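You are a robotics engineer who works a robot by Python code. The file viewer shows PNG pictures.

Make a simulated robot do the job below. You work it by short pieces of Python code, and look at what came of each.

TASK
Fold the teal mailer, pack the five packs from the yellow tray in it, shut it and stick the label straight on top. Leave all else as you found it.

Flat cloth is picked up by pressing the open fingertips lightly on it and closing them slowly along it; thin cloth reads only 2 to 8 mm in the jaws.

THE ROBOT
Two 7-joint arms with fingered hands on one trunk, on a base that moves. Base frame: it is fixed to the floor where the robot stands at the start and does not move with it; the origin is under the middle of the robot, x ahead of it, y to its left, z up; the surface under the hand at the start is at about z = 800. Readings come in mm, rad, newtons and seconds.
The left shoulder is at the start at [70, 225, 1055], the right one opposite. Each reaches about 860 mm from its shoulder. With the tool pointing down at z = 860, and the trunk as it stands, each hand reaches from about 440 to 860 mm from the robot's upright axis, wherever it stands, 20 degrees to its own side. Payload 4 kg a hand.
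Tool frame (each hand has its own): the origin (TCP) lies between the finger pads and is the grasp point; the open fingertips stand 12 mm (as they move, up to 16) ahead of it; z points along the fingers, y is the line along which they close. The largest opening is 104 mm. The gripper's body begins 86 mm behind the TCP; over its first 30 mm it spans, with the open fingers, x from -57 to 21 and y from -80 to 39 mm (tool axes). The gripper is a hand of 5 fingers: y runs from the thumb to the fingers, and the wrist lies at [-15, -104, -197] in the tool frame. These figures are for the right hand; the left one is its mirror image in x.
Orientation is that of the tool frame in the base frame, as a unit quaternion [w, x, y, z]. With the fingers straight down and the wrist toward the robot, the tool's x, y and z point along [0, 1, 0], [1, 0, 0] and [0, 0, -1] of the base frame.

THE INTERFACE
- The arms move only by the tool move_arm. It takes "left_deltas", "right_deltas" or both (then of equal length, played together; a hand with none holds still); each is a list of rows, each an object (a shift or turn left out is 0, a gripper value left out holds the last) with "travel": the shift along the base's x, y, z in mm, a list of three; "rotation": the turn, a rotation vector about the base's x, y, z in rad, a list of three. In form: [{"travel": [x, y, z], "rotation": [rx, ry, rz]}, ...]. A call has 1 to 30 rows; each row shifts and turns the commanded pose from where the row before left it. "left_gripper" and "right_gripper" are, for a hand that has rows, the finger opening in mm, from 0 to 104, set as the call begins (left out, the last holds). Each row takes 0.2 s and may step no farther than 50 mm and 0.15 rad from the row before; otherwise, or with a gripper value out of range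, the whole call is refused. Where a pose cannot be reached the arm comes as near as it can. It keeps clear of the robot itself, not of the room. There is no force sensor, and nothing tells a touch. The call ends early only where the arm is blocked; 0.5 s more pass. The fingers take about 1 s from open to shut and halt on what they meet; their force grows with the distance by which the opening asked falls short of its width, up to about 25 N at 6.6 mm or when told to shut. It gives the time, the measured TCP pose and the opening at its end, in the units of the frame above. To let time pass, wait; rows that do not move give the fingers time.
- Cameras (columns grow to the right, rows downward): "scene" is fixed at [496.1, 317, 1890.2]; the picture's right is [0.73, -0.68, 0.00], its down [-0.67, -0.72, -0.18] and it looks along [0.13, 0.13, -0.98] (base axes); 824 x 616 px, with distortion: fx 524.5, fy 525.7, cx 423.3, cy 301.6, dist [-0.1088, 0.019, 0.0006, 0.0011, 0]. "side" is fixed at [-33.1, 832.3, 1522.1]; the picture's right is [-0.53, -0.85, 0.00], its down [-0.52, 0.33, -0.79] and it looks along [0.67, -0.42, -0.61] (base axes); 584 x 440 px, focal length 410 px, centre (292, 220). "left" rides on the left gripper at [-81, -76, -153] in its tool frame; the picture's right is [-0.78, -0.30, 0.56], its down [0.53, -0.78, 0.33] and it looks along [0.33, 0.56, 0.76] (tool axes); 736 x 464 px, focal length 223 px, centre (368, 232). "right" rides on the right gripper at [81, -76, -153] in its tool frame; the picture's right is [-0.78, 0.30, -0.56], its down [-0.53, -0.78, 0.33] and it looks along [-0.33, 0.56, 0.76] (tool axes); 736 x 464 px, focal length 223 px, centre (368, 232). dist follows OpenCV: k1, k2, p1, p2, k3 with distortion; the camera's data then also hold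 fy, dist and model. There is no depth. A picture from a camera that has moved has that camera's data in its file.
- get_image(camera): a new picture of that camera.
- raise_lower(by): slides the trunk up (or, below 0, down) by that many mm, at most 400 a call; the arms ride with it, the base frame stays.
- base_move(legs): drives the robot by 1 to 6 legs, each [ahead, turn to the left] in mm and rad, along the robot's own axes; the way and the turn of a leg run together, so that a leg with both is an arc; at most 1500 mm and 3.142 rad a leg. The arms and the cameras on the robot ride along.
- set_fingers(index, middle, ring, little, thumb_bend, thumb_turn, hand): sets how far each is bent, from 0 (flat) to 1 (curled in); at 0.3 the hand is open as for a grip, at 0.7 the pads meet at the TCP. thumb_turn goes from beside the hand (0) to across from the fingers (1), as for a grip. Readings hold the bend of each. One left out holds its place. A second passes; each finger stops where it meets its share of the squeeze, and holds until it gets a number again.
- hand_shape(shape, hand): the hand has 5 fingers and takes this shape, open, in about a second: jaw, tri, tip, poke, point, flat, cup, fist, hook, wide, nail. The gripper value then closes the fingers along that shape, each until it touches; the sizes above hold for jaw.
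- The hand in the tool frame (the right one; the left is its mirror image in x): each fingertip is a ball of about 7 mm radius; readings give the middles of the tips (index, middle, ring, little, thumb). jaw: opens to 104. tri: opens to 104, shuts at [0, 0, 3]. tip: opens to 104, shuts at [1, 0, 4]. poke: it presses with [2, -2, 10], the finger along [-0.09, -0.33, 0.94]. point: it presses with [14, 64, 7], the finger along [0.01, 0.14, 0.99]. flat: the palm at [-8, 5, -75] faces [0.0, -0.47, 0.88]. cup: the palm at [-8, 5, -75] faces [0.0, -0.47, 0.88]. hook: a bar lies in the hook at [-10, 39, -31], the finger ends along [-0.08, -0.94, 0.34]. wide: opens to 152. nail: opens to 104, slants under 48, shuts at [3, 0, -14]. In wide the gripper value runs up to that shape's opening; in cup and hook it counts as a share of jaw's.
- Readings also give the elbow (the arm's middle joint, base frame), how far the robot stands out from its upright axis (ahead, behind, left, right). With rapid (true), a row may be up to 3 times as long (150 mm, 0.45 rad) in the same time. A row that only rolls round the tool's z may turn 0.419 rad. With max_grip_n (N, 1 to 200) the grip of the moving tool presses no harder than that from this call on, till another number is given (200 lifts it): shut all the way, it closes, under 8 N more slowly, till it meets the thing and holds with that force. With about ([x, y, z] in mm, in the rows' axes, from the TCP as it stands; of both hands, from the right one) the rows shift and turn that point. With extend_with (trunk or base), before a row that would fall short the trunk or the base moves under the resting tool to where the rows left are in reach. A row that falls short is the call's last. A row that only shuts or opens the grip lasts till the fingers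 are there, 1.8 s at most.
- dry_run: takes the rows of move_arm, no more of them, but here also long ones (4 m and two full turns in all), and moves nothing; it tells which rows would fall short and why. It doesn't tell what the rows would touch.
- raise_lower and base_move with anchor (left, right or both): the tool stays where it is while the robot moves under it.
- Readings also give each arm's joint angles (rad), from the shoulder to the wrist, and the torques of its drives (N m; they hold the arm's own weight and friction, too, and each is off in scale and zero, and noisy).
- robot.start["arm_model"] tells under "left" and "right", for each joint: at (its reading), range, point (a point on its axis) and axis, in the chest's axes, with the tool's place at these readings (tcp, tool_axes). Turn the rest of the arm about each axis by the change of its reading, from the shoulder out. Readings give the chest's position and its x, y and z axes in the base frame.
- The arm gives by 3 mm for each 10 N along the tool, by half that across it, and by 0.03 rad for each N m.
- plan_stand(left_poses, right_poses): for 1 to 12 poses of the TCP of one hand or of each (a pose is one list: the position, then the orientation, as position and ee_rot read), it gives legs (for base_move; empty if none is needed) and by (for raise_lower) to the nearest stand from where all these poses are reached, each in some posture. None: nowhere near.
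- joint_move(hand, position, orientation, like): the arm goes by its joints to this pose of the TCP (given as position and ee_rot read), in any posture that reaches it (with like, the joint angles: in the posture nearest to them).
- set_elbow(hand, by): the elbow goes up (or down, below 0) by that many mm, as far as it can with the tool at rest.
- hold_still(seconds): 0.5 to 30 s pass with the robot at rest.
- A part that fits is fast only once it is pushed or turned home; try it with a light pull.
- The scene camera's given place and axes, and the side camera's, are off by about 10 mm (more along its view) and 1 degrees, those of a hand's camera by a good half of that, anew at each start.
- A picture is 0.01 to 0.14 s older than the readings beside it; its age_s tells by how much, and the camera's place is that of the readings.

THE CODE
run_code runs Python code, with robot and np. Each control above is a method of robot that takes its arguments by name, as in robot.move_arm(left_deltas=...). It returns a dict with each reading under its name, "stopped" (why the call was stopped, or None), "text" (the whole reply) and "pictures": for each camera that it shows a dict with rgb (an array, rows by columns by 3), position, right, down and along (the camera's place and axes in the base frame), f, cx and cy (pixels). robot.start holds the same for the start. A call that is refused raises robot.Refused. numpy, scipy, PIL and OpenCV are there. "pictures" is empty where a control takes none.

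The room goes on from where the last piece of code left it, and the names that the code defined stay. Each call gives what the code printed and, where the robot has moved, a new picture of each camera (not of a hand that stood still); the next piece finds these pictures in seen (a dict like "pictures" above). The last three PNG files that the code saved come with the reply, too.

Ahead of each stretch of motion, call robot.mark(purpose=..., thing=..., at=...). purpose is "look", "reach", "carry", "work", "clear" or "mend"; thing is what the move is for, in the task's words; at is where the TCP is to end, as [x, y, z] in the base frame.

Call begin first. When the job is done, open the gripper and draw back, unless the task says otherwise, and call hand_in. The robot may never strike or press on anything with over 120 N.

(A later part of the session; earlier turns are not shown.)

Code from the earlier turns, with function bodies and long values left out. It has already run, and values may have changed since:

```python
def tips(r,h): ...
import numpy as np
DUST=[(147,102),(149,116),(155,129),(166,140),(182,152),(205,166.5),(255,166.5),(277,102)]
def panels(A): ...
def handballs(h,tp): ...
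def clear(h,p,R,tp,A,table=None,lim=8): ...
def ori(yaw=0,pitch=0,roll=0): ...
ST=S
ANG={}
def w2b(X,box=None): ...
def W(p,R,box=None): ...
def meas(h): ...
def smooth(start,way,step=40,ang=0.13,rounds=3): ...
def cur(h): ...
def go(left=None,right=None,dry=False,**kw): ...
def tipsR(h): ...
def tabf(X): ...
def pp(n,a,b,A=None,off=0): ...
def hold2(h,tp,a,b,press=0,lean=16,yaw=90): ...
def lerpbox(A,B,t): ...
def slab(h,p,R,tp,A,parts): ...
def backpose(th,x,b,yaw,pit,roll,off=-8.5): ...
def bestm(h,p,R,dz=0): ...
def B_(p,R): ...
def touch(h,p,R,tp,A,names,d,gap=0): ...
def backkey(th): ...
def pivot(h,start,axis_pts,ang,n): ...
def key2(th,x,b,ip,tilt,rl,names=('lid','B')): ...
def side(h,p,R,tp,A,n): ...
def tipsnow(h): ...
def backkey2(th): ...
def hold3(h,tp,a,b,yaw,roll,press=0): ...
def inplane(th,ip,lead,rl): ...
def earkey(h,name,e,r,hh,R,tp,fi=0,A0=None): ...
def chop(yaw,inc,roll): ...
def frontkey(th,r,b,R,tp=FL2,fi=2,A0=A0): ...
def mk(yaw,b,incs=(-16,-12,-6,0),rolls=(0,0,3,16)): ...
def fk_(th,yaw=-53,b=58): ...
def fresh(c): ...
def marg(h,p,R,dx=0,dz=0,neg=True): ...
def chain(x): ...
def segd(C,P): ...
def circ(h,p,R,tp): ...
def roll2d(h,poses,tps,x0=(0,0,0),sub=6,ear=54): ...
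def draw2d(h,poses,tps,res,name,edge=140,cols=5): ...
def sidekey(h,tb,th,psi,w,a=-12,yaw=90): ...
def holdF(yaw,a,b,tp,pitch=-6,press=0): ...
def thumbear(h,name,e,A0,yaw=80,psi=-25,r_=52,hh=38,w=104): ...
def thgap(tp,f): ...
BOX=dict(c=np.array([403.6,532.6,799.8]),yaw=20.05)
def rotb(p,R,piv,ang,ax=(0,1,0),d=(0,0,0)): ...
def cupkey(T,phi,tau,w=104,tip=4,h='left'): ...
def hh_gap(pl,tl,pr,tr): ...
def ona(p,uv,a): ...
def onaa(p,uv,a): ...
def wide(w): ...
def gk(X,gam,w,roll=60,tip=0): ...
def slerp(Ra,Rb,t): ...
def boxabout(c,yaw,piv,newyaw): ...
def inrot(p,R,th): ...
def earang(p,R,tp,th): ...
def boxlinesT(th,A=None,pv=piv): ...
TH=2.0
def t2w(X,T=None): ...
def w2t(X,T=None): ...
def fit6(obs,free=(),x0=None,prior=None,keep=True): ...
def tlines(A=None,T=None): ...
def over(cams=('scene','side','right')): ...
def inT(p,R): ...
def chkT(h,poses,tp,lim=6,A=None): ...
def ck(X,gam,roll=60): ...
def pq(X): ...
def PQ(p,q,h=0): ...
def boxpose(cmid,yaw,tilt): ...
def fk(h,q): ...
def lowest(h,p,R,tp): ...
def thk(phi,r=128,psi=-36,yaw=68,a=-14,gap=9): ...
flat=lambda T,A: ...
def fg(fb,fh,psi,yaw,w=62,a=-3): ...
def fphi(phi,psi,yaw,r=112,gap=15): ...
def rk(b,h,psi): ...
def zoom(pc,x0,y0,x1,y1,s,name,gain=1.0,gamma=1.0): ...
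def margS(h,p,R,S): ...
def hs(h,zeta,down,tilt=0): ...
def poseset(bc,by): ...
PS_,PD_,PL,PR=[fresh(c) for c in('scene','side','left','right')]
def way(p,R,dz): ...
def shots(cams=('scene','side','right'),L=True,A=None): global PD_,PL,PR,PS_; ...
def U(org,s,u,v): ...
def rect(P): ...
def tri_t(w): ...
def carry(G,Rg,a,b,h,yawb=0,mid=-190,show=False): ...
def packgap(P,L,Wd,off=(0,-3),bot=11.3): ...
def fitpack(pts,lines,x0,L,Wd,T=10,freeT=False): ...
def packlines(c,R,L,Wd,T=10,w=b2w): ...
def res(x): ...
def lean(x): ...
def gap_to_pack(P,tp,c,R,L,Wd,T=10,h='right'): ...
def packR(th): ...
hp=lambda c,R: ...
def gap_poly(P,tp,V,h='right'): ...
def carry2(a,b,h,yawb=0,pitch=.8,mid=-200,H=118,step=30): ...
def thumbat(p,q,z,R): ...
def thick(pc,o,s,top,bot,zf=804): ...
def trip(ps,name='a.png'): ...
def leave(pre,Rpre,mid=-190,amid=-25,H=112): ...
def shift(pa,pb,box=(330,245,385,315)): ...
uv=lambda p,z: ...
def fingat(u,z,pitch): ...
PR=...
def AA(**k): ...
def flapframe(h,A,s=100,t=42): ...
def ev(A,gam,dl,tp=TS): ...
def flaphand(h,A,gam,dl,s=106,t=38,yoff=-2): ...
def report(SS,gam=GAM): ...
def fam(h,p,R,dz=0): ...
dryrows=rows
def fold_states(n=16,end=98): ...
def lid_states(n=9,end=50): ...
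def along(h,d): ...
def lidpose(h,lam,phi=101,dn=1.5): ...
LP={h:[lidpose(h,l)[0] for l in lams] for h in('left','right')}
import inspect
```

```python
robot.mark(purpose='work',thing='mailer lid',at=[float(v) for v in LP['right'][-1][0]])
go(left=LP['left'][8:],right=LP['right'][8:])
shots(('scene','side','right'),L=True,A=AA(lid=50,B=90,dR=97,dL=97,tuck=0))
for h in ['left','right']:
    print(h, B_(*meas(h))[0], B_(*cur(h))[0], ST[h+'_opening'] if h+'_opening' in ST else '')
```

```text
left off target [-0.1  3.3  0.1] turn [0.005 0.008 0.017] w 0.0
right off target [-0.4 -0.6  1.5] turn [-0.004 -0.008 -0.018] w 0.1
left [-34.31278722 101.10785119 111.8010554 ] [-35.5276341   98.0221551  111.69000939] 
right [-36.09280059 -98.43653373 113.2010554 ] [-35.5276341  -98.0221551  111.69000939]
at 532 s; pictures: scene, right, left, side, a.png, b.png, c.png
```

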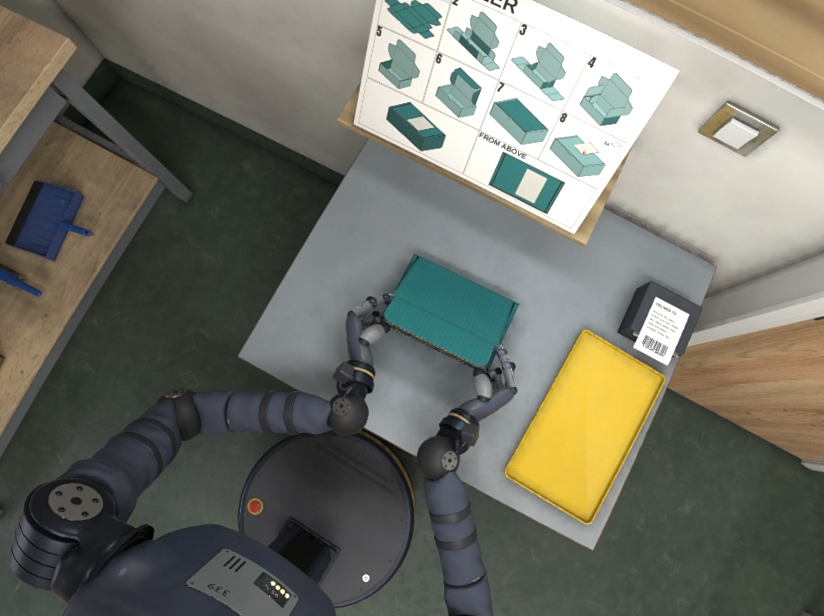

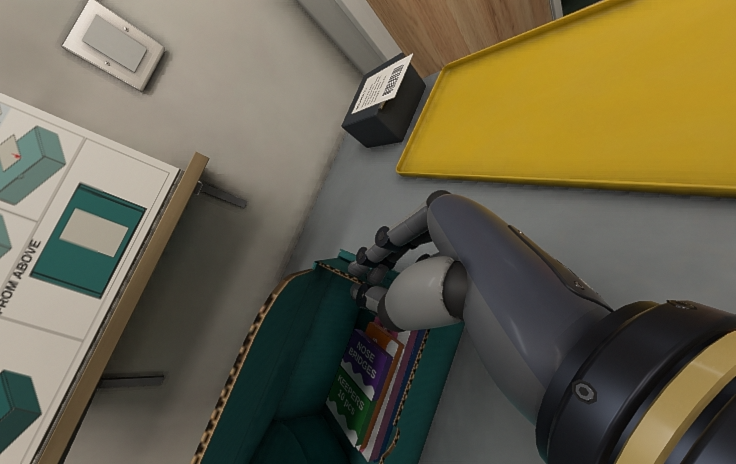

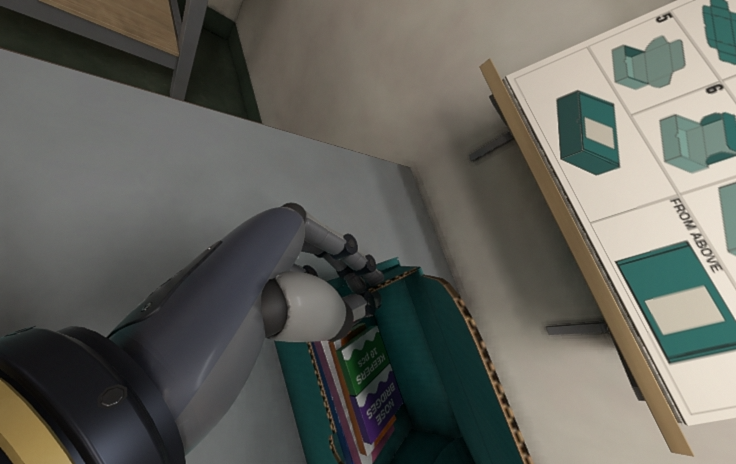

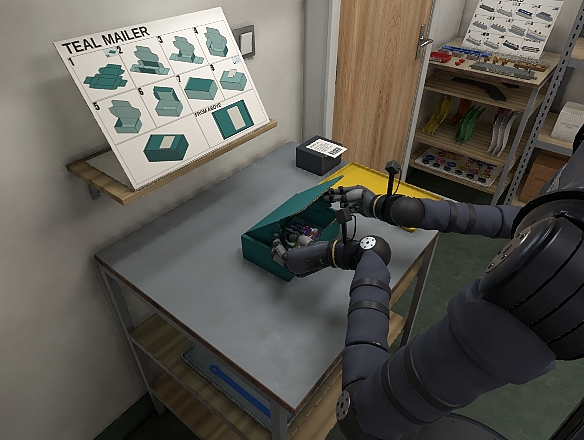

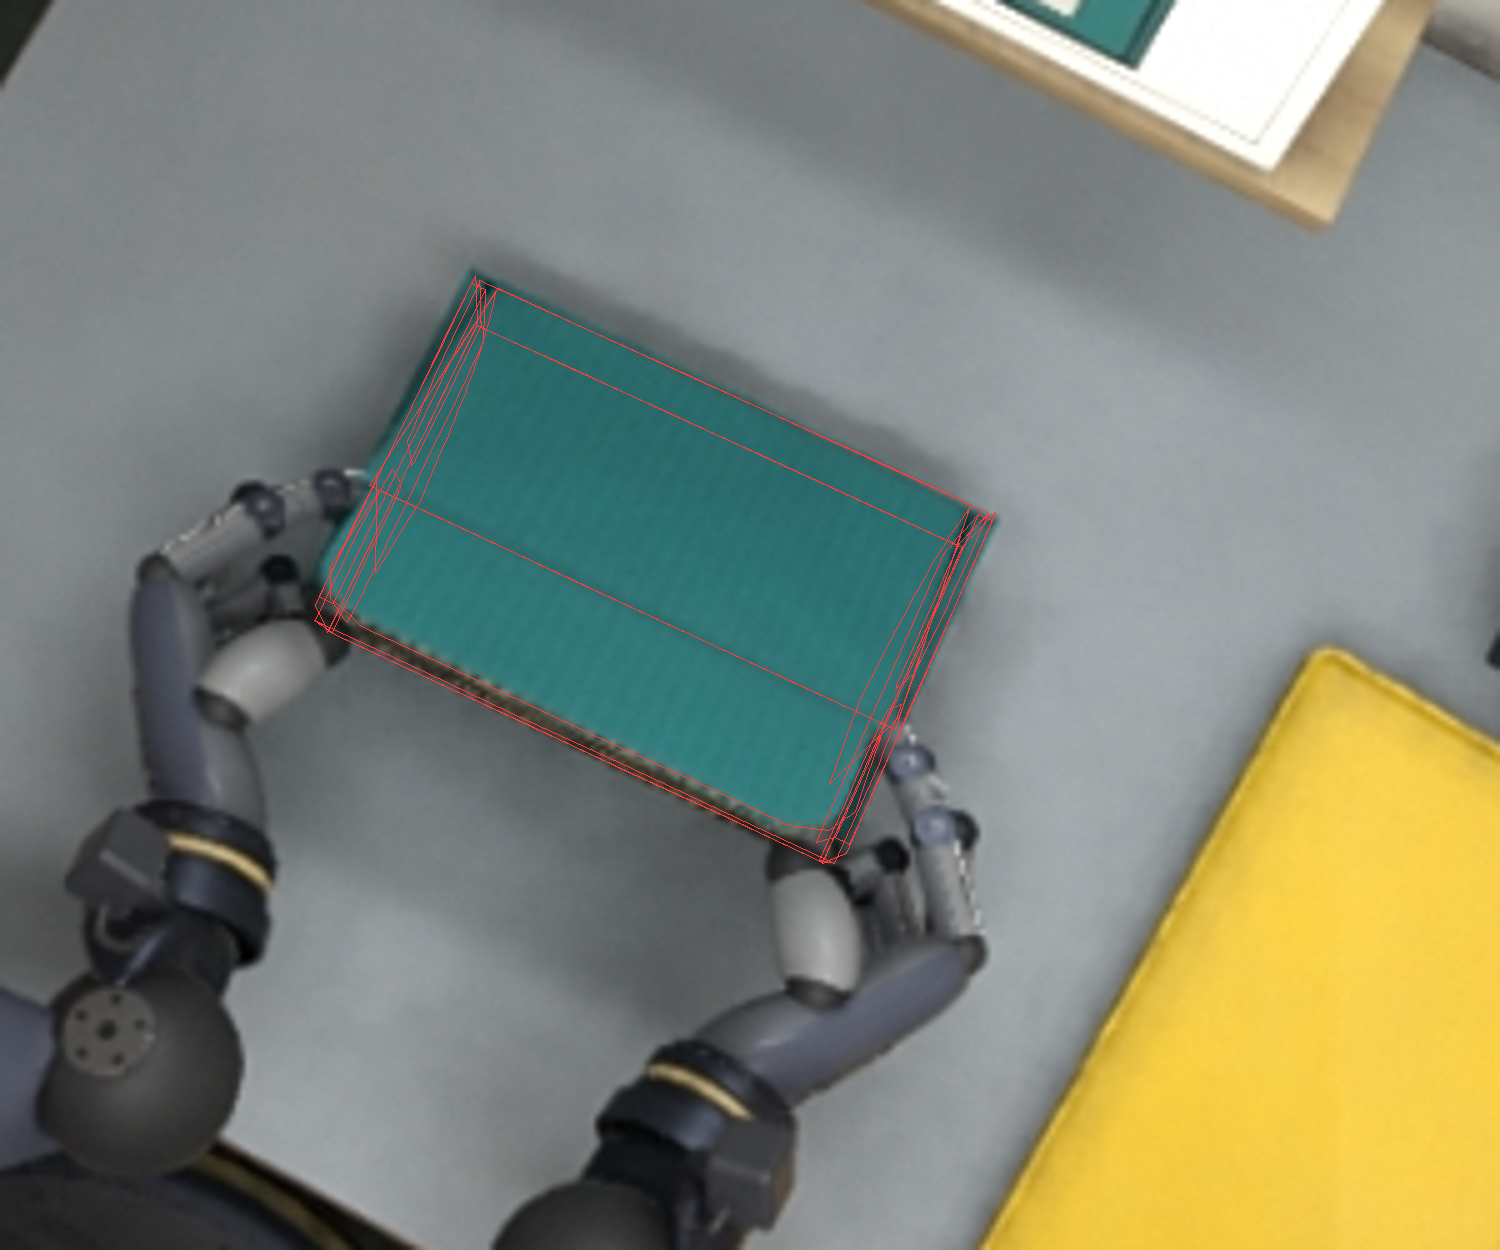

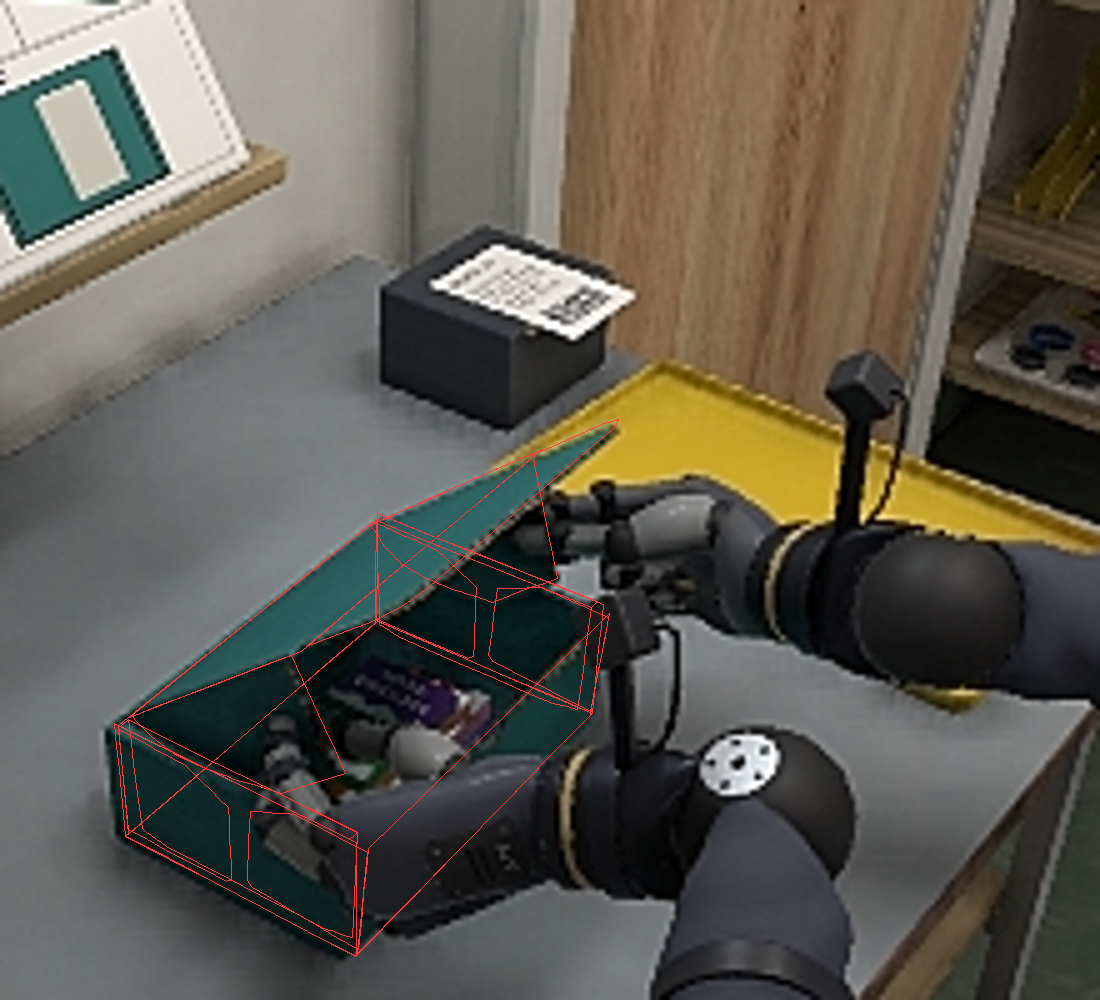

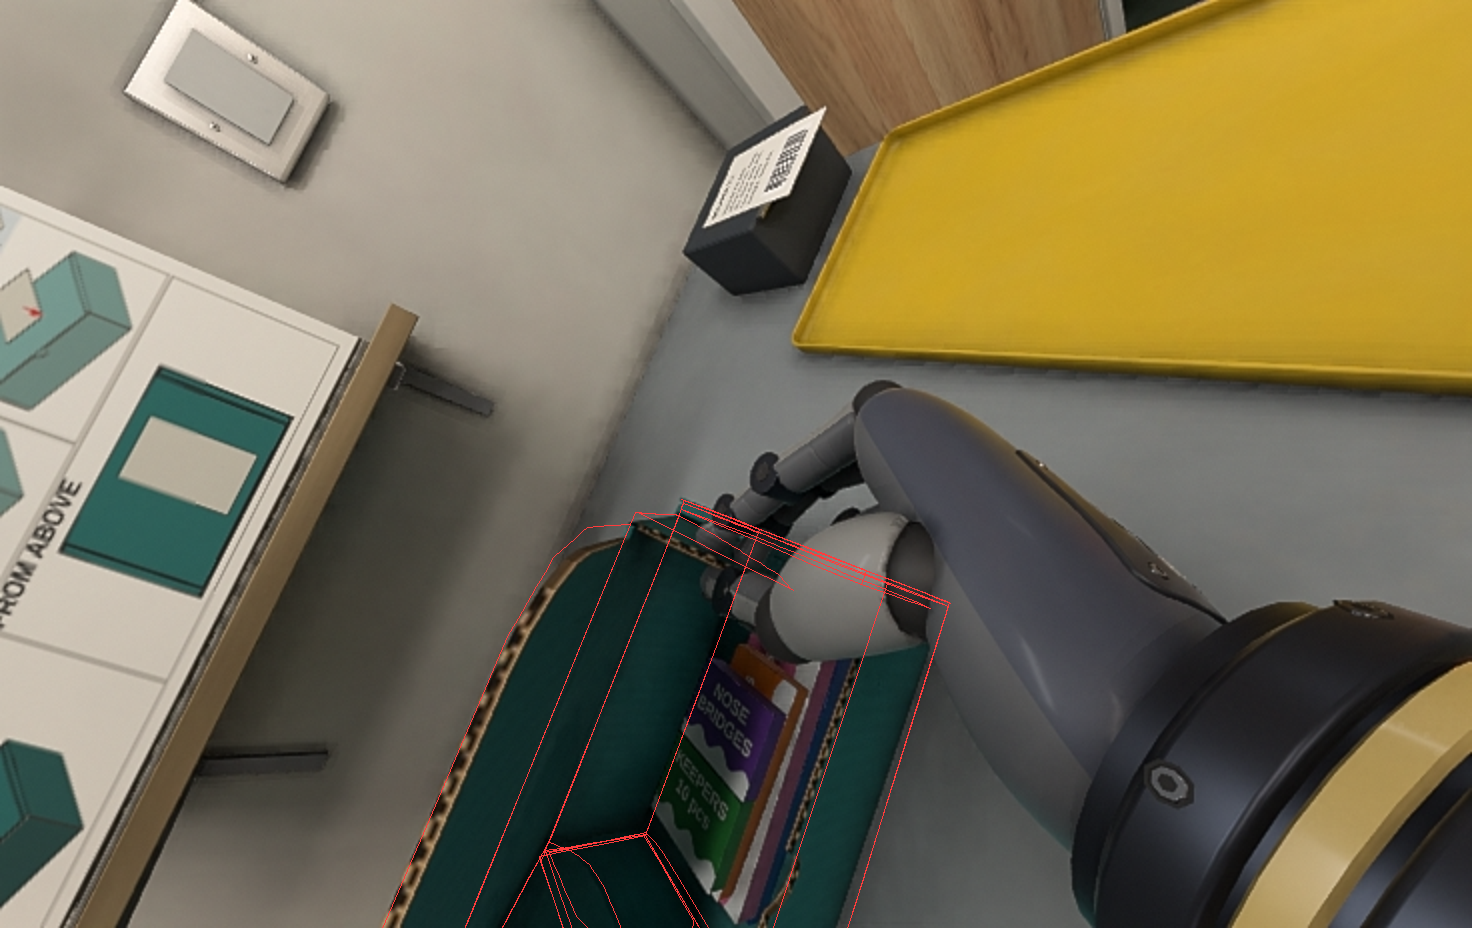

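```python
print(DUST, TH)
def dl_(l): l=np.radians(l); return np.array([-np.sin(l),0,np.cos(l)])
def nl_(l): l=np.radians(l); return np.array([np.cos(l),0,np.sin(l)])
def AL(lam,tau,phi=91): return AA(lid=lam,B=90,dR=phi,dL=phi,tuck=tau)
for lam,tau in [(50,0),(50,50),(50,103),(62,103),(68,100),(90,90)]:
    A=AL(lam,tau); print(lam,tau,pp('lid',144.5,0,A).round(1),pp('lid',284.5,0,A).round(1),pp('tuck',351,0,A).round(1),pp('tuck',351,0,A,1).round(1))
print(panels(AL(50,103))['tuck'].round(1)); print(panels(AL(50,103))['dL'].round(1)); print(panels(AL(50,103))['F'].round(1)); print(panels(AL(50,103))['iL'].round(1))
for h in ['left','right']:
    p,R=B_(*cur(h)); print(h,p.round(1)); print(R.round(2)); print([w2b(x).round(1) for x in tips(ST,h)]); print(np.round(ST[h+'_joints'],2) if h+'_joints' in ST else [k for k in ST])
N_,X_,r_=handballs('right',tri_t(40)); print([(n,x.round(0).tolist(),float(r)) for n,x,r in zip(N_,X_,r_)][:200:3])
```

```text
[(147, 102), (149, 116), (155, 129), (166, 140), (182, 152), (205, 166.5), (255, 166.5), (277, 102)] 2.0
50 0 [72.   0.  73.5] [-35.2   0.  163.5] [-86.2   0.  206.2] [-86.8   0.  205.5]
50 50 [72.   0.  73.5] [-35.2   0.  163.5] [-100.7    0.   151.9] [-100.6    0.   151. ]
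50 103 [72.   0.  73.5] [-35.2   0.  163.5] [-65.4   0.  104.2] [-64.5   0.  103.8]
62 103 [72.   0.  73.5] [-51.6   0.  139.2] [-68.8   0.   75. ] [-67.9   0.   74.7]
68 100 [72.   0.  73.5] [-57.8   0.  125.9] [-71.6   0.   60.9] [-70.7   0.   60.7]
90 90 [72.   0.  73.5] [-68.    0.   73.5] [-68.   0.   7.] [-67.   0.   7.]
[[-35.2 -98.  163.5]
 [-35.2  98.  163.5]
 [-56.4  98.  122.1]
 [-62.7  92.  109.6]
 [-65.4  78.  104.2]
 [-65.4 -78.  104.2]
 [-62.7 -92.  109.6]
 [-56.4 -98.  122.1]]
[[ 70.1 102.   75.1]
 [ 59.6 101.8  65.7]
 [ 46.6 101.5  59.6]
 [ 31.1 101.3  58.2]
 [ 11.1 101.1  59.3]
 [-15.8 100.9  63. ]
 [-54.1 100.9  95.1]
 [-29.5 102.  158.7]]
[[ -72.  -110.     1. ]
 [ -72.   110.     1. ]
 [ -77.7  110.    73.3]
 [ -77.7 -110.    73.3]]
[[-69.  106.   76. ]
 [ 69.  106.   76. ]
 [ 66.  106.    5. ]
 [ 50.  106.    1.5]
 [-50.  106.    1.5]
 [-66.  106.    5. ]]
left [-35.5  98.  111.7]
[[-0.3   0.37  0.88]
 [-0.18  0.89 -0.43]
 [-0.94 -0.28 -0.2 ]]
[array([-26.3, 105.7, 118.3]), array([-31. , 105. , 100.3]), array([-101.6,  120.6,  103.1]), array([-110.4,  118.4,   93.4]), array([-34.3,  92.3, 114.1])]
['stopped', 'text', 'time', 'left_position', 'left_ee_rot', 'left_gripper_width', 'left_shape', 'left_bend', 'left_fingertips', 'left_joint angles', 'left_joint torques', 'left_elbow', 'right_position', 'right_ee_rot', 'right_gripper_width', 'right_shape', 'right_bend', 'right_fingertips', 'right_joint angles', 'right_joint torques', 'right_elbow', "left joints allow a turn about the tool's z of", "right joints allow a turn about the tool's z of", 'trunk travel left (down, up)', 'robot x, y, heading', 'stands out', 'chest position', 'chest axes', 'pictures']
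right [-35.5 -98.  111.7]
[[ 0.3   0.37  0.88]
 [-0.18 -0.89  0.43]
 [ 0.94 -0.28 -0.2 ]]
[array([ -28. , -102.2,  121.1]), array([ -33. , -101. ,  102.1]), array([-103.1, -117.8,  103.2]), array([-111.2, -117.3,   93.8]), array([-37.3, -86.7, 115.1])]
['stopped', 'text', 'time', 'left_position', 'left_ee_rot', 'left_gripper_width', 'left_shape', 'left_bend', 'left_fingertips', 'left_joint angles', 'left_joint torques', 'left_elbow', 'right_position', 'right_ee_rot', 'right_gripper_width', 'right_shape', 'right_bend', 'right_fingertips', 'right_joint angles', 'right_joint torques', 'right_elbow', "left joints allow a turn about the tool's z of", "right joints allow a turn about the tool's z of", 'trunk travel left (down, up)', 'robot x, y, heading', 'stands out', 'chest position', 'chest axes', 'pictures']
[(np.str_('f0'), [10.0, 32.0, -74.0], 10.5), (np.str_('f0'), [10.0, 38.0, -51.0], 9.75), (np.str_('f0'), [9.0, 43.0, -27.0], 9.0), (np.str_('f0'), [9.0, 38.0, -17.0], 8.333333333333334), (np.str_('f0'), [9.0, 30.0, -2.0], 7.333333333333334), (np.str_('palm'), [7.0, 13.0, -88.0], 15.142857142857142), (np.str_('palm'), [4.0, -15.0, -106.0], 18.57142857142857), (np.str_('palm'), [0.0, -42.0, -124.0], 22.0), (np.str_('f1'), [-13.0, 38.0, -59.0], 10.0), (np.str_('f1'), [-12.0, 48.0, -36.0], 9.25), (np.str_('f1'), [-11.0, 47.0, -23.0], 8.666666666666666), (np.str_('f1'), [-10.0, 35.0, -7.0], 7.666666666666667), (np.str_('palm'), [-14.0, 22.0, -82.0], 14.0), (np.str_('palm'), [-13.0, -5.0, -100.0], 17.428571428571427), (np.str_('palm'), [-13.0, -33.0, -118.0], 20.857142857142858), (np.str_('f2'), [-33.0, 23.0, -64.0], 10.25), (np.str_('f2'), [-29.0, 22.0, -39.0], 9.5), (np.str_('f2'), [-26.0, 21.0, -23.0], 9.0), (np.str_('f2'), [-25.0, 7.0, -37.0], 8.0), (np.str_('f2'), [-24.0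, -6.0, -52.0], 7.0), (np.str_('palm'), [-31.0, -2.0, -93.0], 16.285714285714285), (np.str_('palm'), [-27.0, -26.0, -111.0], 19.714285714285715), (np.str_('f3'), [-50.0, 10.0, -72.0], 10.5), (np.str_('f3'), [-44.0, 13.0, -51.0], 9.75), (np.str_('f3'), [-37.0, 15.0, -30.0], 9.0), (np.str_('f3'), [-37.0, 7.0, -39.0], 8.333333333333334), (np.str_('f3'), [-36.0, -5.0, -52.0], 7.333333333333334), (np.str_('palm'), [-44.0, -6.0, -86.0], 15.142857142857142), (np.str_('palm'), [-38.0, -24.0, -105.0], 18.57142857142857), (np.str_('palm'), [-33.0, -42.0, -124.0], 22.0), (np.str_('th'), [2.0, -31.0, -77.0], 15.0), (np.str_('th'), [1.0, -31.0, -48.0], 12.0), (np.str_('th'), [1.0, -30.0, -33.0], 9.142857142857142), (np.str_('th'), [0.0, -29.0, -12.0], 7.857142857142858), (np.str_('wrist'), [-15.0, -55.0, -132.0], 38.0), (np.str_('wrist'), [-15.0, -92.0, -181.0], 43.25), (np.str_('cam'), [61.0, -76.0, -153.0], 18.0)]
at 532 s; pictures: none, as the robot has not moved
```

```python
HB=np.array([72,0,73.5])
def tuckball(lam,tau,r,b=-12,off=8.0):
    return HB+140*dl_(lam)+r*dl_(lam+tau)+off*nl_(lam+tau)+[0,b,0]
FT=np.array([0,27,3.5])
def tuckpose(lam,tau,pitch=50,yaw=0,off=8.0,b=-12,r=None):
    if r is None: r=55-7*np.radians(lam+tau-50-(50-pitch))*1.0
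    R=ori(yaw,pitch); return tuckball(lam,tau,r,b,off)-R@FT,R
def lidtop(lam,s,b,R,off=8.0,tp=None):
    tp=tri_t(0) if tp is None else tp
    t=tp[[0,1,4]]*[-1,1,1]; n=nl_(lam); X=t@R.T; i=np.argmin(X@n)
    return HB+s*dl_(lam)+off*n+[0,b,0]-X[i],R
tp40=tri_t(40); tp0=tri_t(0)
LB=B_(*cur('left'))
for pit in (40,50,60):
  print('pitch',pit)
  for lam,tau in [(50,0),(50,25),(50,50),(50,75),(50,103),(62,103),(68,100)]:
    p,R=tuckpose(lam,tau,pit); A=AL(lam,tau)
    print(lam,tau,p.round(0),fam('right',*W(p,R)),clear('right',p,R,tp40,A,None,8)[:4],'hh',round(hh_gap(W(*LB),tp0,W(p,R),tp40),0),'L',[c for c in clear('left',*LB,tp0,A,None,15) if 'tuck' in c][:2])
for yw,pt in [(-45,20),(-60,20),(-75,20),(-90,20),(-60,30),(-75,30),(-90,30),(-75,10),(-90,10)]:
    o=[]
    for lam,tau in [(50,60),(50,103),(68,100),(90,90)]:
        p,R=lidtop(lam,80,10,ori(yw,pt)); A=AL(lam,tau)
        o.append((fam('left',*W(p,R)),[c for c in clear('left',p,R,tp0,A,None,10) if c[1] not in('f0','f1','th')][:1],round(hh_gap(W(p,R),tp0,W(*tuckpose(min(lam,68),tau)),tp40))))
    print(yw,pt,o)
```

```text
pitch 40
50 0 [-96. -12. 191.] 0.30/   6 [(-0.1, 'f1', 'tuck'), (-0.0, 'f0', 'tuck'), (7.8, 'f2', 'tuck')] hh 28.0 L []
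50 25 [-107.  -12.  170.] 0.30/ -14 [(-0.3, 'f1', 'tuck'), (-0.1, 'f0', 'tuck')] hh 9.0 L []
50 50 [-109.  -12.  148.] 0.35/ -62 [(-0.4, 'f1', 'tuck'), (-0.1, 'f0', 'tuck')] hh -12.0 L [(10.8, 'th', 'tuck')]
50 75 [-101.  -12.  128.] 0.41/-102 [(-0.5, 'f1', 'tuck'), (-0.1, 'f0', 'tuck')] hh -31.0 L [(-3.8, 'th', 'tuck')]
50 103 [-85. -12. 114.] 0.49/-108 [(-0.5, 'f1', 'tuck'), (-0.1, 'f0', 'tuck')] hh -41.0 L [(-8.5, 'th', 'tuck')]
62 103 [-93. -12.  86.] 0.54/-153 [(-0.4, 'f1', 'tuck'), (-0.1, 'f0', 'tuck')] hh -45.0 L [(-9.2, 'th', 'tuck'), (11.2, 'f2', 'tuck')]
68 100 [-97. -12.  72.] 0.57/-186 [(-0.4, 'f1', 'tuck'), (-0.1, 'f0', 'tuck'), (5.6, 'f1', 'F'), (5.8, 'f0', 'F')] hh -35.0 L [(-7.0, 'th', 'tuck'), (9.0, 'f3', 'tuck')]
pitch 50
50 0 [-92. -12. 187.] 0.36/ -87 [(-0.0, 'f0', 'tuck'), (-0.0, 'f1', 'tuck'), (4.8, 'f2', 'tuck')] hh -4.0 L []
50 25 [-103.  -12.  166.] 0.37/-132 [(-0.2, 'f1', 'tuck'), (-0.0, 'f0', 'tuck'), (8.0, 'f2', 'tuck')] hh -19.0 L []
50 50 [-105.  -12.  144.] 0.42/-146 [(-0.4, 'f1', 'tuck'), (-0.1, 'f0', 'tuck')] hh -35.0 L [(10.8, 'th', 'tuck')]
50 75 [-97. -12. 125.] 0.49/-180 [(-0.5, 'f1', 'tuck'), (-0.1, 'f0', 'tuck')] hh -45.0 L [(-3.8, 'th', 'tuck')]
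50 103 [-82. -12. 111.] 0.57/-184 [(-0.5, 'f1', 'tuck'), (-0.1, 'f0', 'tuck')] hh -42.0 L [(-8.5, 'th', 'tuck')]
62 103 [-90. -12.  83.] 0.63/-220 [(-0.5, 'f1', 'tuck'), (-0.1, 'f0', 'tuck')] hh -20.0 L [(-9.2, 'th', 'tuck'), (11.2, 'f2', 'tuck')]
68 100 [-94. -12.  69.] 0.66/-226 [(-0.4, 'f1', 'tuck'), (-0.1, 'f0', 'tuck'), (6.9, 'f1', 'F'), (7.0, 'f0', 'F')] hh -7.0 L [(-7.0, 'th', 'tuck'), (9.0, 'f3', 'tuck')]
pitch 60
50 0 [-88. -12. 183.] 0.46/-169 [(0.0, 'f0', 'tuck'), (0.1, 'f1', 'tuck'), (2.3, 'f2', 'tuck')] hh -34.0 L []
50 25 [-99. -12. 163.] 0.48/-182 [(-0.1, 'f1', 'tuck'), (-0.0, 'f0', 'tuck'), (4.2, 'f2', 'tuck')] hh -40.0 L []
50 50 [-100.  -12.  141.] 0.54/-215 [(-0.3, 'f1', 'tuck'), (-0.1, 'f0', 'tuck')] hh -37.0 L [(10.8, 'th', 'tuck')]
50 75 [-93. -12. 123.] 0.61/-221 [(-0.5, 'f1', 'tuck'), (-0.1, 'f0', 'tuck')] hh -27.0 L [(-3.8, 'th', 'tuck')]
50 103 [-78. -12. 109.] 0.69/-243 [(-0.5, 'f1', 'tuck'), (-0.1, 'f0', 'tuck'), (7.3, 'th', 'F')] hh -17.0 L [(-8.5, 'th', 'tuck')]
62 103 [-86. -12.  81.] 0.76/-254 [(-0.5, 'f1', 'tuck'), (-0.1, 'f0', 'tuck')] hh 10.0 L [(-9.2, 'th', 'tuck'), (11.2, 'f2', 'tuck')]
68 100 [-90. -12.  67.] 0.79/-274 [(-0.5, 'f1', 'tuck'), (-0.1, 'f0', 'tuck')] hh 24.0 L [(-7.0, 'th', 'tuck'), (9.0, 'f3', 'tuck')]
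-45 20 [('0.87/ -82', [], 29), ('0.87/ -82', [], 48), ('0.88/-120', [], 61), ('0.87/-137', [], 39)]
-60 20 [('0.88/ -99', [], 58), ('0.88/ -99', [], 62), ('0.89/-111', [], 65), ('0.88/-128', [], 56)]
-75 20 [('0.83/ -93', [], 79), ('0.83/ -93', [], 59), ('0.85/-104', [], 61), ('0.84/-120', [], 54)]
-90 20 [('-1.00/   0', [], 83), ('-1.00/   0', [], 64), ('-1.00/   0', [], 57), ('-1.00/   0', [], 49)]
-60 30 [('0.93/-112', [], 62), ('0.93/-112', [], 61), ('0.94/-124', [], 65), ('0.93/-140', [], 55)]
-75 30 [('0.83/-165', [], 78), ('0.83/-165', [], 59), ('0.84/-177', [], 61), ('0.74/-224', [], 53)]
-90 30 [('-1.00/   0', [], 84), ('-1.00/   0', [], 64), ('-1.00/   0', [], 58), ('-1.00/   0', [], 50)]
-75 10 [('0.79/ -60', [], 85), ('0.79/ -60', [], 65), ('0.81/ -72', [], 65), ('0.78/ -91', [], 54)]
-90 10 [('-1.00/   0', [], 83), ('-1.00/   0', [], 64), ('-1.00/   0', [], 65), ('0.65/-157', [], 49)]
at 532 s; pictures: none, as the robot has not moved
```

```python
def tuckpose(lam,tau,pitch=50,yaw=0,off=8.0,b=-12,r=None,roll=0):
    if r is None: r=55-7*np.radians(lam+tau-50-(50-pitch))*1.0
    R=ori(yaw,pitch,roll); X=tp40[:2]@R.T; i=np.argmin(X@nl_(lam+tau))
    p=tuckball(lam,tau,r,b,off)-X.mean(0); p=p+nl_(lam+tau)*((X.mean(0)-X[i])@nl_(lam+tau))
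    return p,R
for b in (-20,-35,-50):
  for yw in (0,10,20):
    for pit in (40,50):
        o=[round(hh_gap(W(*LB),tp0,W(*tuckpose(50,tau,pit,yw,b=b)),tp40)) for tau in (0,25,45)]
        print(b,yw,pit,o,[fam('right',*W(*tuckpose(l,t,pit,yw,b=b))) for l,t in [(50,0),(50,45),(68,100)]])
print(np.round(ST['left_joint angles'],2),np.round(ST['right_joint angles'],2),ST['left_elbow'],ST['right_elbow'],ST['chest position'])
```

```text
-20 0 40 [30, 11, -4] ['0.29/   9', '0.32/ -55', '0.56/-159']
-20 0 50 [0, -15, -27] ['0.35/ -84', '0.40/-140', '0.65/-223']
-20 10 40 [45, 30, 18] ['0.27/  -3', '0.31/ -37', '0.53/-142']
-20 10 50 [21, 11, 5] ['0.33/ -37', '0.38/ -95', '0.63/-166']
-20 20 40 [67, 55, 46] ['0.29/ -16', '0.32/ -47', '0.55/-125']
-20 20 50 [49, 42, 38] ['0.35/ -46', '0.40/ -76', '0.64/-169']
-35 0 40 [35, 18, 3] ['0.27/  14', '0.31/ -49', '0.54/-153']
-35 0 50 [7, -6, -15] ['0.33/ -50', '0.39/-108', '0.64/-218']
-35 10 40 [53, 40, 29] ['0.26/   2', '0.30/ -31', '0.53/-136']
-35 10 50 [32, 23, 18] ['0.32/ -59', '0.37/ -89', '0.62/-160']
-35 20 40 [78, 67, 58] ['0.29/ -10', '0.32/ -40', '0.54/-118']
-35 20 50 [61, 56, 51] ['0.35/ -39', '0.40/ -69', '0.64/-163']
-50 0 40 [42, 26, 13] ['0.26/  -8', '0.30/ -43', '0.53/-147']
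-50 0 50 [16, 5, -3] ['0.32/ -44', '0.37/-102', '0.63/-192']
-50 10 40 [63, 51, 41] ['0.25/   8', '0.29/ -52', '0.52/-130']
-50 10 50 [44, 36, 31] ['0.31/ -52', '0.37/ -82', '0.61/-154']
-50 20 40 [89, 79, 71] ['0.29/  -4', '0.32/ -34', '0.54/-112']
-50 20 50 [75, 69, 66] ['0.35/ -33', '0.40/ -87', '0.64/-156']
[ 0.35  0.25 -1.    1.77 -0.76 -1.44  3.01] [ 0.19  0.42 -0.7   1.88 -0.6  -1.    2.8 ] [165.9, 582.9, 933.9] [298.5, -39.2, 933.2] [62.1, 251.0, 1231.6]
at 532 s; pictures: none, as the robot has not moved
```

```python
p0,R0_=B_(*cur('right'))
TP0=tuckpose(50,0,50,18,b=-25)
w1=(p0-R0_[:,2]*42+[0,-4,4],R0_)
w2=(np.array([-135,-105,150.]),slerp(R0_,TP0[1],0.5))
w3=(TP0[0]+nl_(50)*10+dl_(50)*36+[0,-14,0],TP0[1])
w4=(TP0[0]+nl_(50)*9+dl_(50)*2,TP0[1])
S1=[W(p0,R0_)]*2+smooth(W(p0,R0_),[W(*w) for w in (w1,w2,w3,w4)],step=28,ang=0.13)
print(len(S1))
A=AL(50,0)
for p,R in S1:
    pb,Rb=B_(p,R); print(pb.round(0),clear('right',pb,Rb,tp40,A,None,9)[:3],round(hh_gap(W(*LB),tp0,(p,R),tp40)))
F1=[W(*tuckpose(50,t,50,18,b=-25)) for t in (0,9,18,27,36,45)]
for t,(p,R) in zip((0,9,18,27,36,45),F1):
    pb,Rb=B_(p,R); print(t,pb.round(0),clear('right',pb,Rb,tp40,AL(50,t),None,9)[:4],round(hh_gap(W(*LB),tp0,(p,R),tp40)))
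print(robot.dry_run(right_deltas=dryrows('right',S1+F1))['text'][:900])
```

```text
18
[-36. -98. 112.] [(-3.9, 'f3', 'oR'), (-3.9, 'f3', 'sR'), (0.6, 'f3', 'eFR')] 85
[-36. -98. 112.] [(-3.9, 'f3', 'oR'), (-3.9, 'f3', 'sR'), (0.6, 'f3', 'eFR')] 85
[ -59. -111.  120.] [] 101
[ -78. -116.  127.] [] 113
[ -89. -115.  131.] [] 121
[ -99. -114.  135.] [] 127
[-108. -112.  139.] [] 133
[-115. -109.  143.] [] 128
[-120. -105.  148.] [] 121
[-124. -100.  155.] [] 114
[-126.  -94.  161.] [] 108
[-126.  -88.  169.] [] 102
[-125.  -81.  178.] [] 97
[-122.  -73.  187.] [(8.0, 'f1', 'tuck'), (8.8, 'f0', 'tuck')] 92
[-119.  -64.  197.] [(3.5, 'f1', 'tuck')] 87
[-114.  -55.  205.] [(8.2, 'f1', 'tuck')] 81
[-105.  -44.  210.] [] 73
[-86. -31. 196.] [(9.0, 'f0', 'tuck')] 51
0 [-90. -31. 188.] [(-0.0, 'f0', 'tuck'), (2.5, 'f2', 'tuck'), (3.5, 'f3', 'tuck'), (3.6, 'f1', 'tuck')] 47
9 [-96. -31. 181.] [(-0.0, 'f0', 'tuck'), (2.8, 'f1', 'tuck'), (4.0, 'f2', 'tuck'), (4.7, 'f3', 'tuck')] 45
18 [-100.  -31.  173.] [(-0.0, 'f0', 'tuck'), (2.0, 'f1', 'tuck'), (5.6, 'f2', 'tuck'), (6.2, 'f3', 'tuck')] 42
27 [-103.  -31.  165.] [(-0.0, 'f0', 'tuck'), (1.1, 'f1', 'tuck'), (7.4, 'f2', 'tuck'), (7.8, 'f3', 'tuck')] 40
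36 [-104.  -31.  157.] [(-0.0, 'f0', 'tuck'), (0.2, 'f1', 'tuck')] 37
45 [-105.  -31.  149.] [(-0.0, 'f1', 'tuck'), (0.8, 'f0', 'tuck')] 36
every row is in reach
right fingertips at the last pose, as now bent (base frame): [[572.0, 343.0, 949.0], [586.0, 329.0, 951.0], [551.0, 278.0, 987.0], [555.0, 266.0, 990.0], [571.0, 328.0, 938.0]]
at 532 s; pictures: scene, side
```

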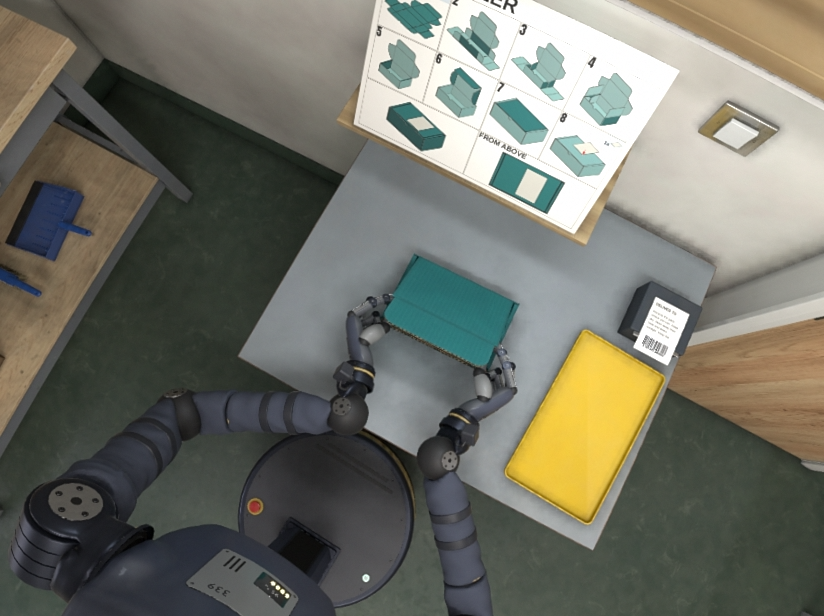

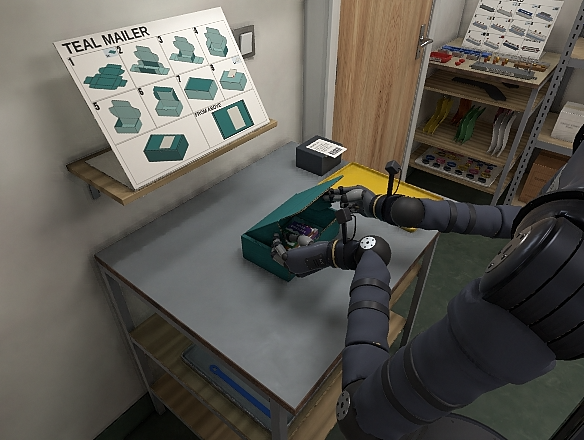

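```python
PT=47
TP0=tuckpose(50,0,PT,18,b=-25)
w1=(p0-R0_[:,2]*42+[0,-6,6],R0_)
w2=(np.array([-150,-100,158.]),slerp(R0_,TP0[1],0.55))
w3=(TP0[0]+nl_(50)*12+dl_(50)*44+[0,-10,0],TP0[1])
w4=(TP0[0]+nl_(50)*9+dl_(50)*2,TP0[1])
S1=[W(p0,R0_)]*2+smooth(W(p0,R0_),[W(*w) for w in (w1,w2,w3,w4)],step=30,ang=0.135)
print([ (clear('right',*B_(p,R),tp40,AL(50,0),None,9)[:1]) for p,R in S1[2:]])
robot.mark(purpose='reach',thing='tuck flap of the mailer lid',at=[float(v) for v in S1[-1][0]])
go(right=S1,right_gripper=40)
shots(('scene','side','right'),L=True,A=AL(50,0))
print(np.round(ST['right_fingertips'],1),[w2b(x).round(1) for x in tips(ST,'right')])
```

```text
[[], [], [], [], [], [], [], [], [], [], [], [], [], [], [], [(9.0, 'f0', 'tuck')]]
right off target [-4.6  0.   3.6] turn [ 0.005 -0.013 -0.001] w 40.9
[[  9.3  27.5   4.5]
 [ -8.1  27.8   2.9]
 [-24.8  -7.2 -55.1]
 [-35.4  -8.  -62.3]
 [ -0.5 -27.4   3.1]] [array([-73.6, -14.1, 218.5]), array([-69.2, -31. , 219.9]), array([-127.3,  -67.3,  233. ]), array([-129.6,  -79.2,  237.3]), array([-106.6,  -35.3,  178.8])]
at 537 s; pictures: scene, right, side, a.png, b.png, c.png
```

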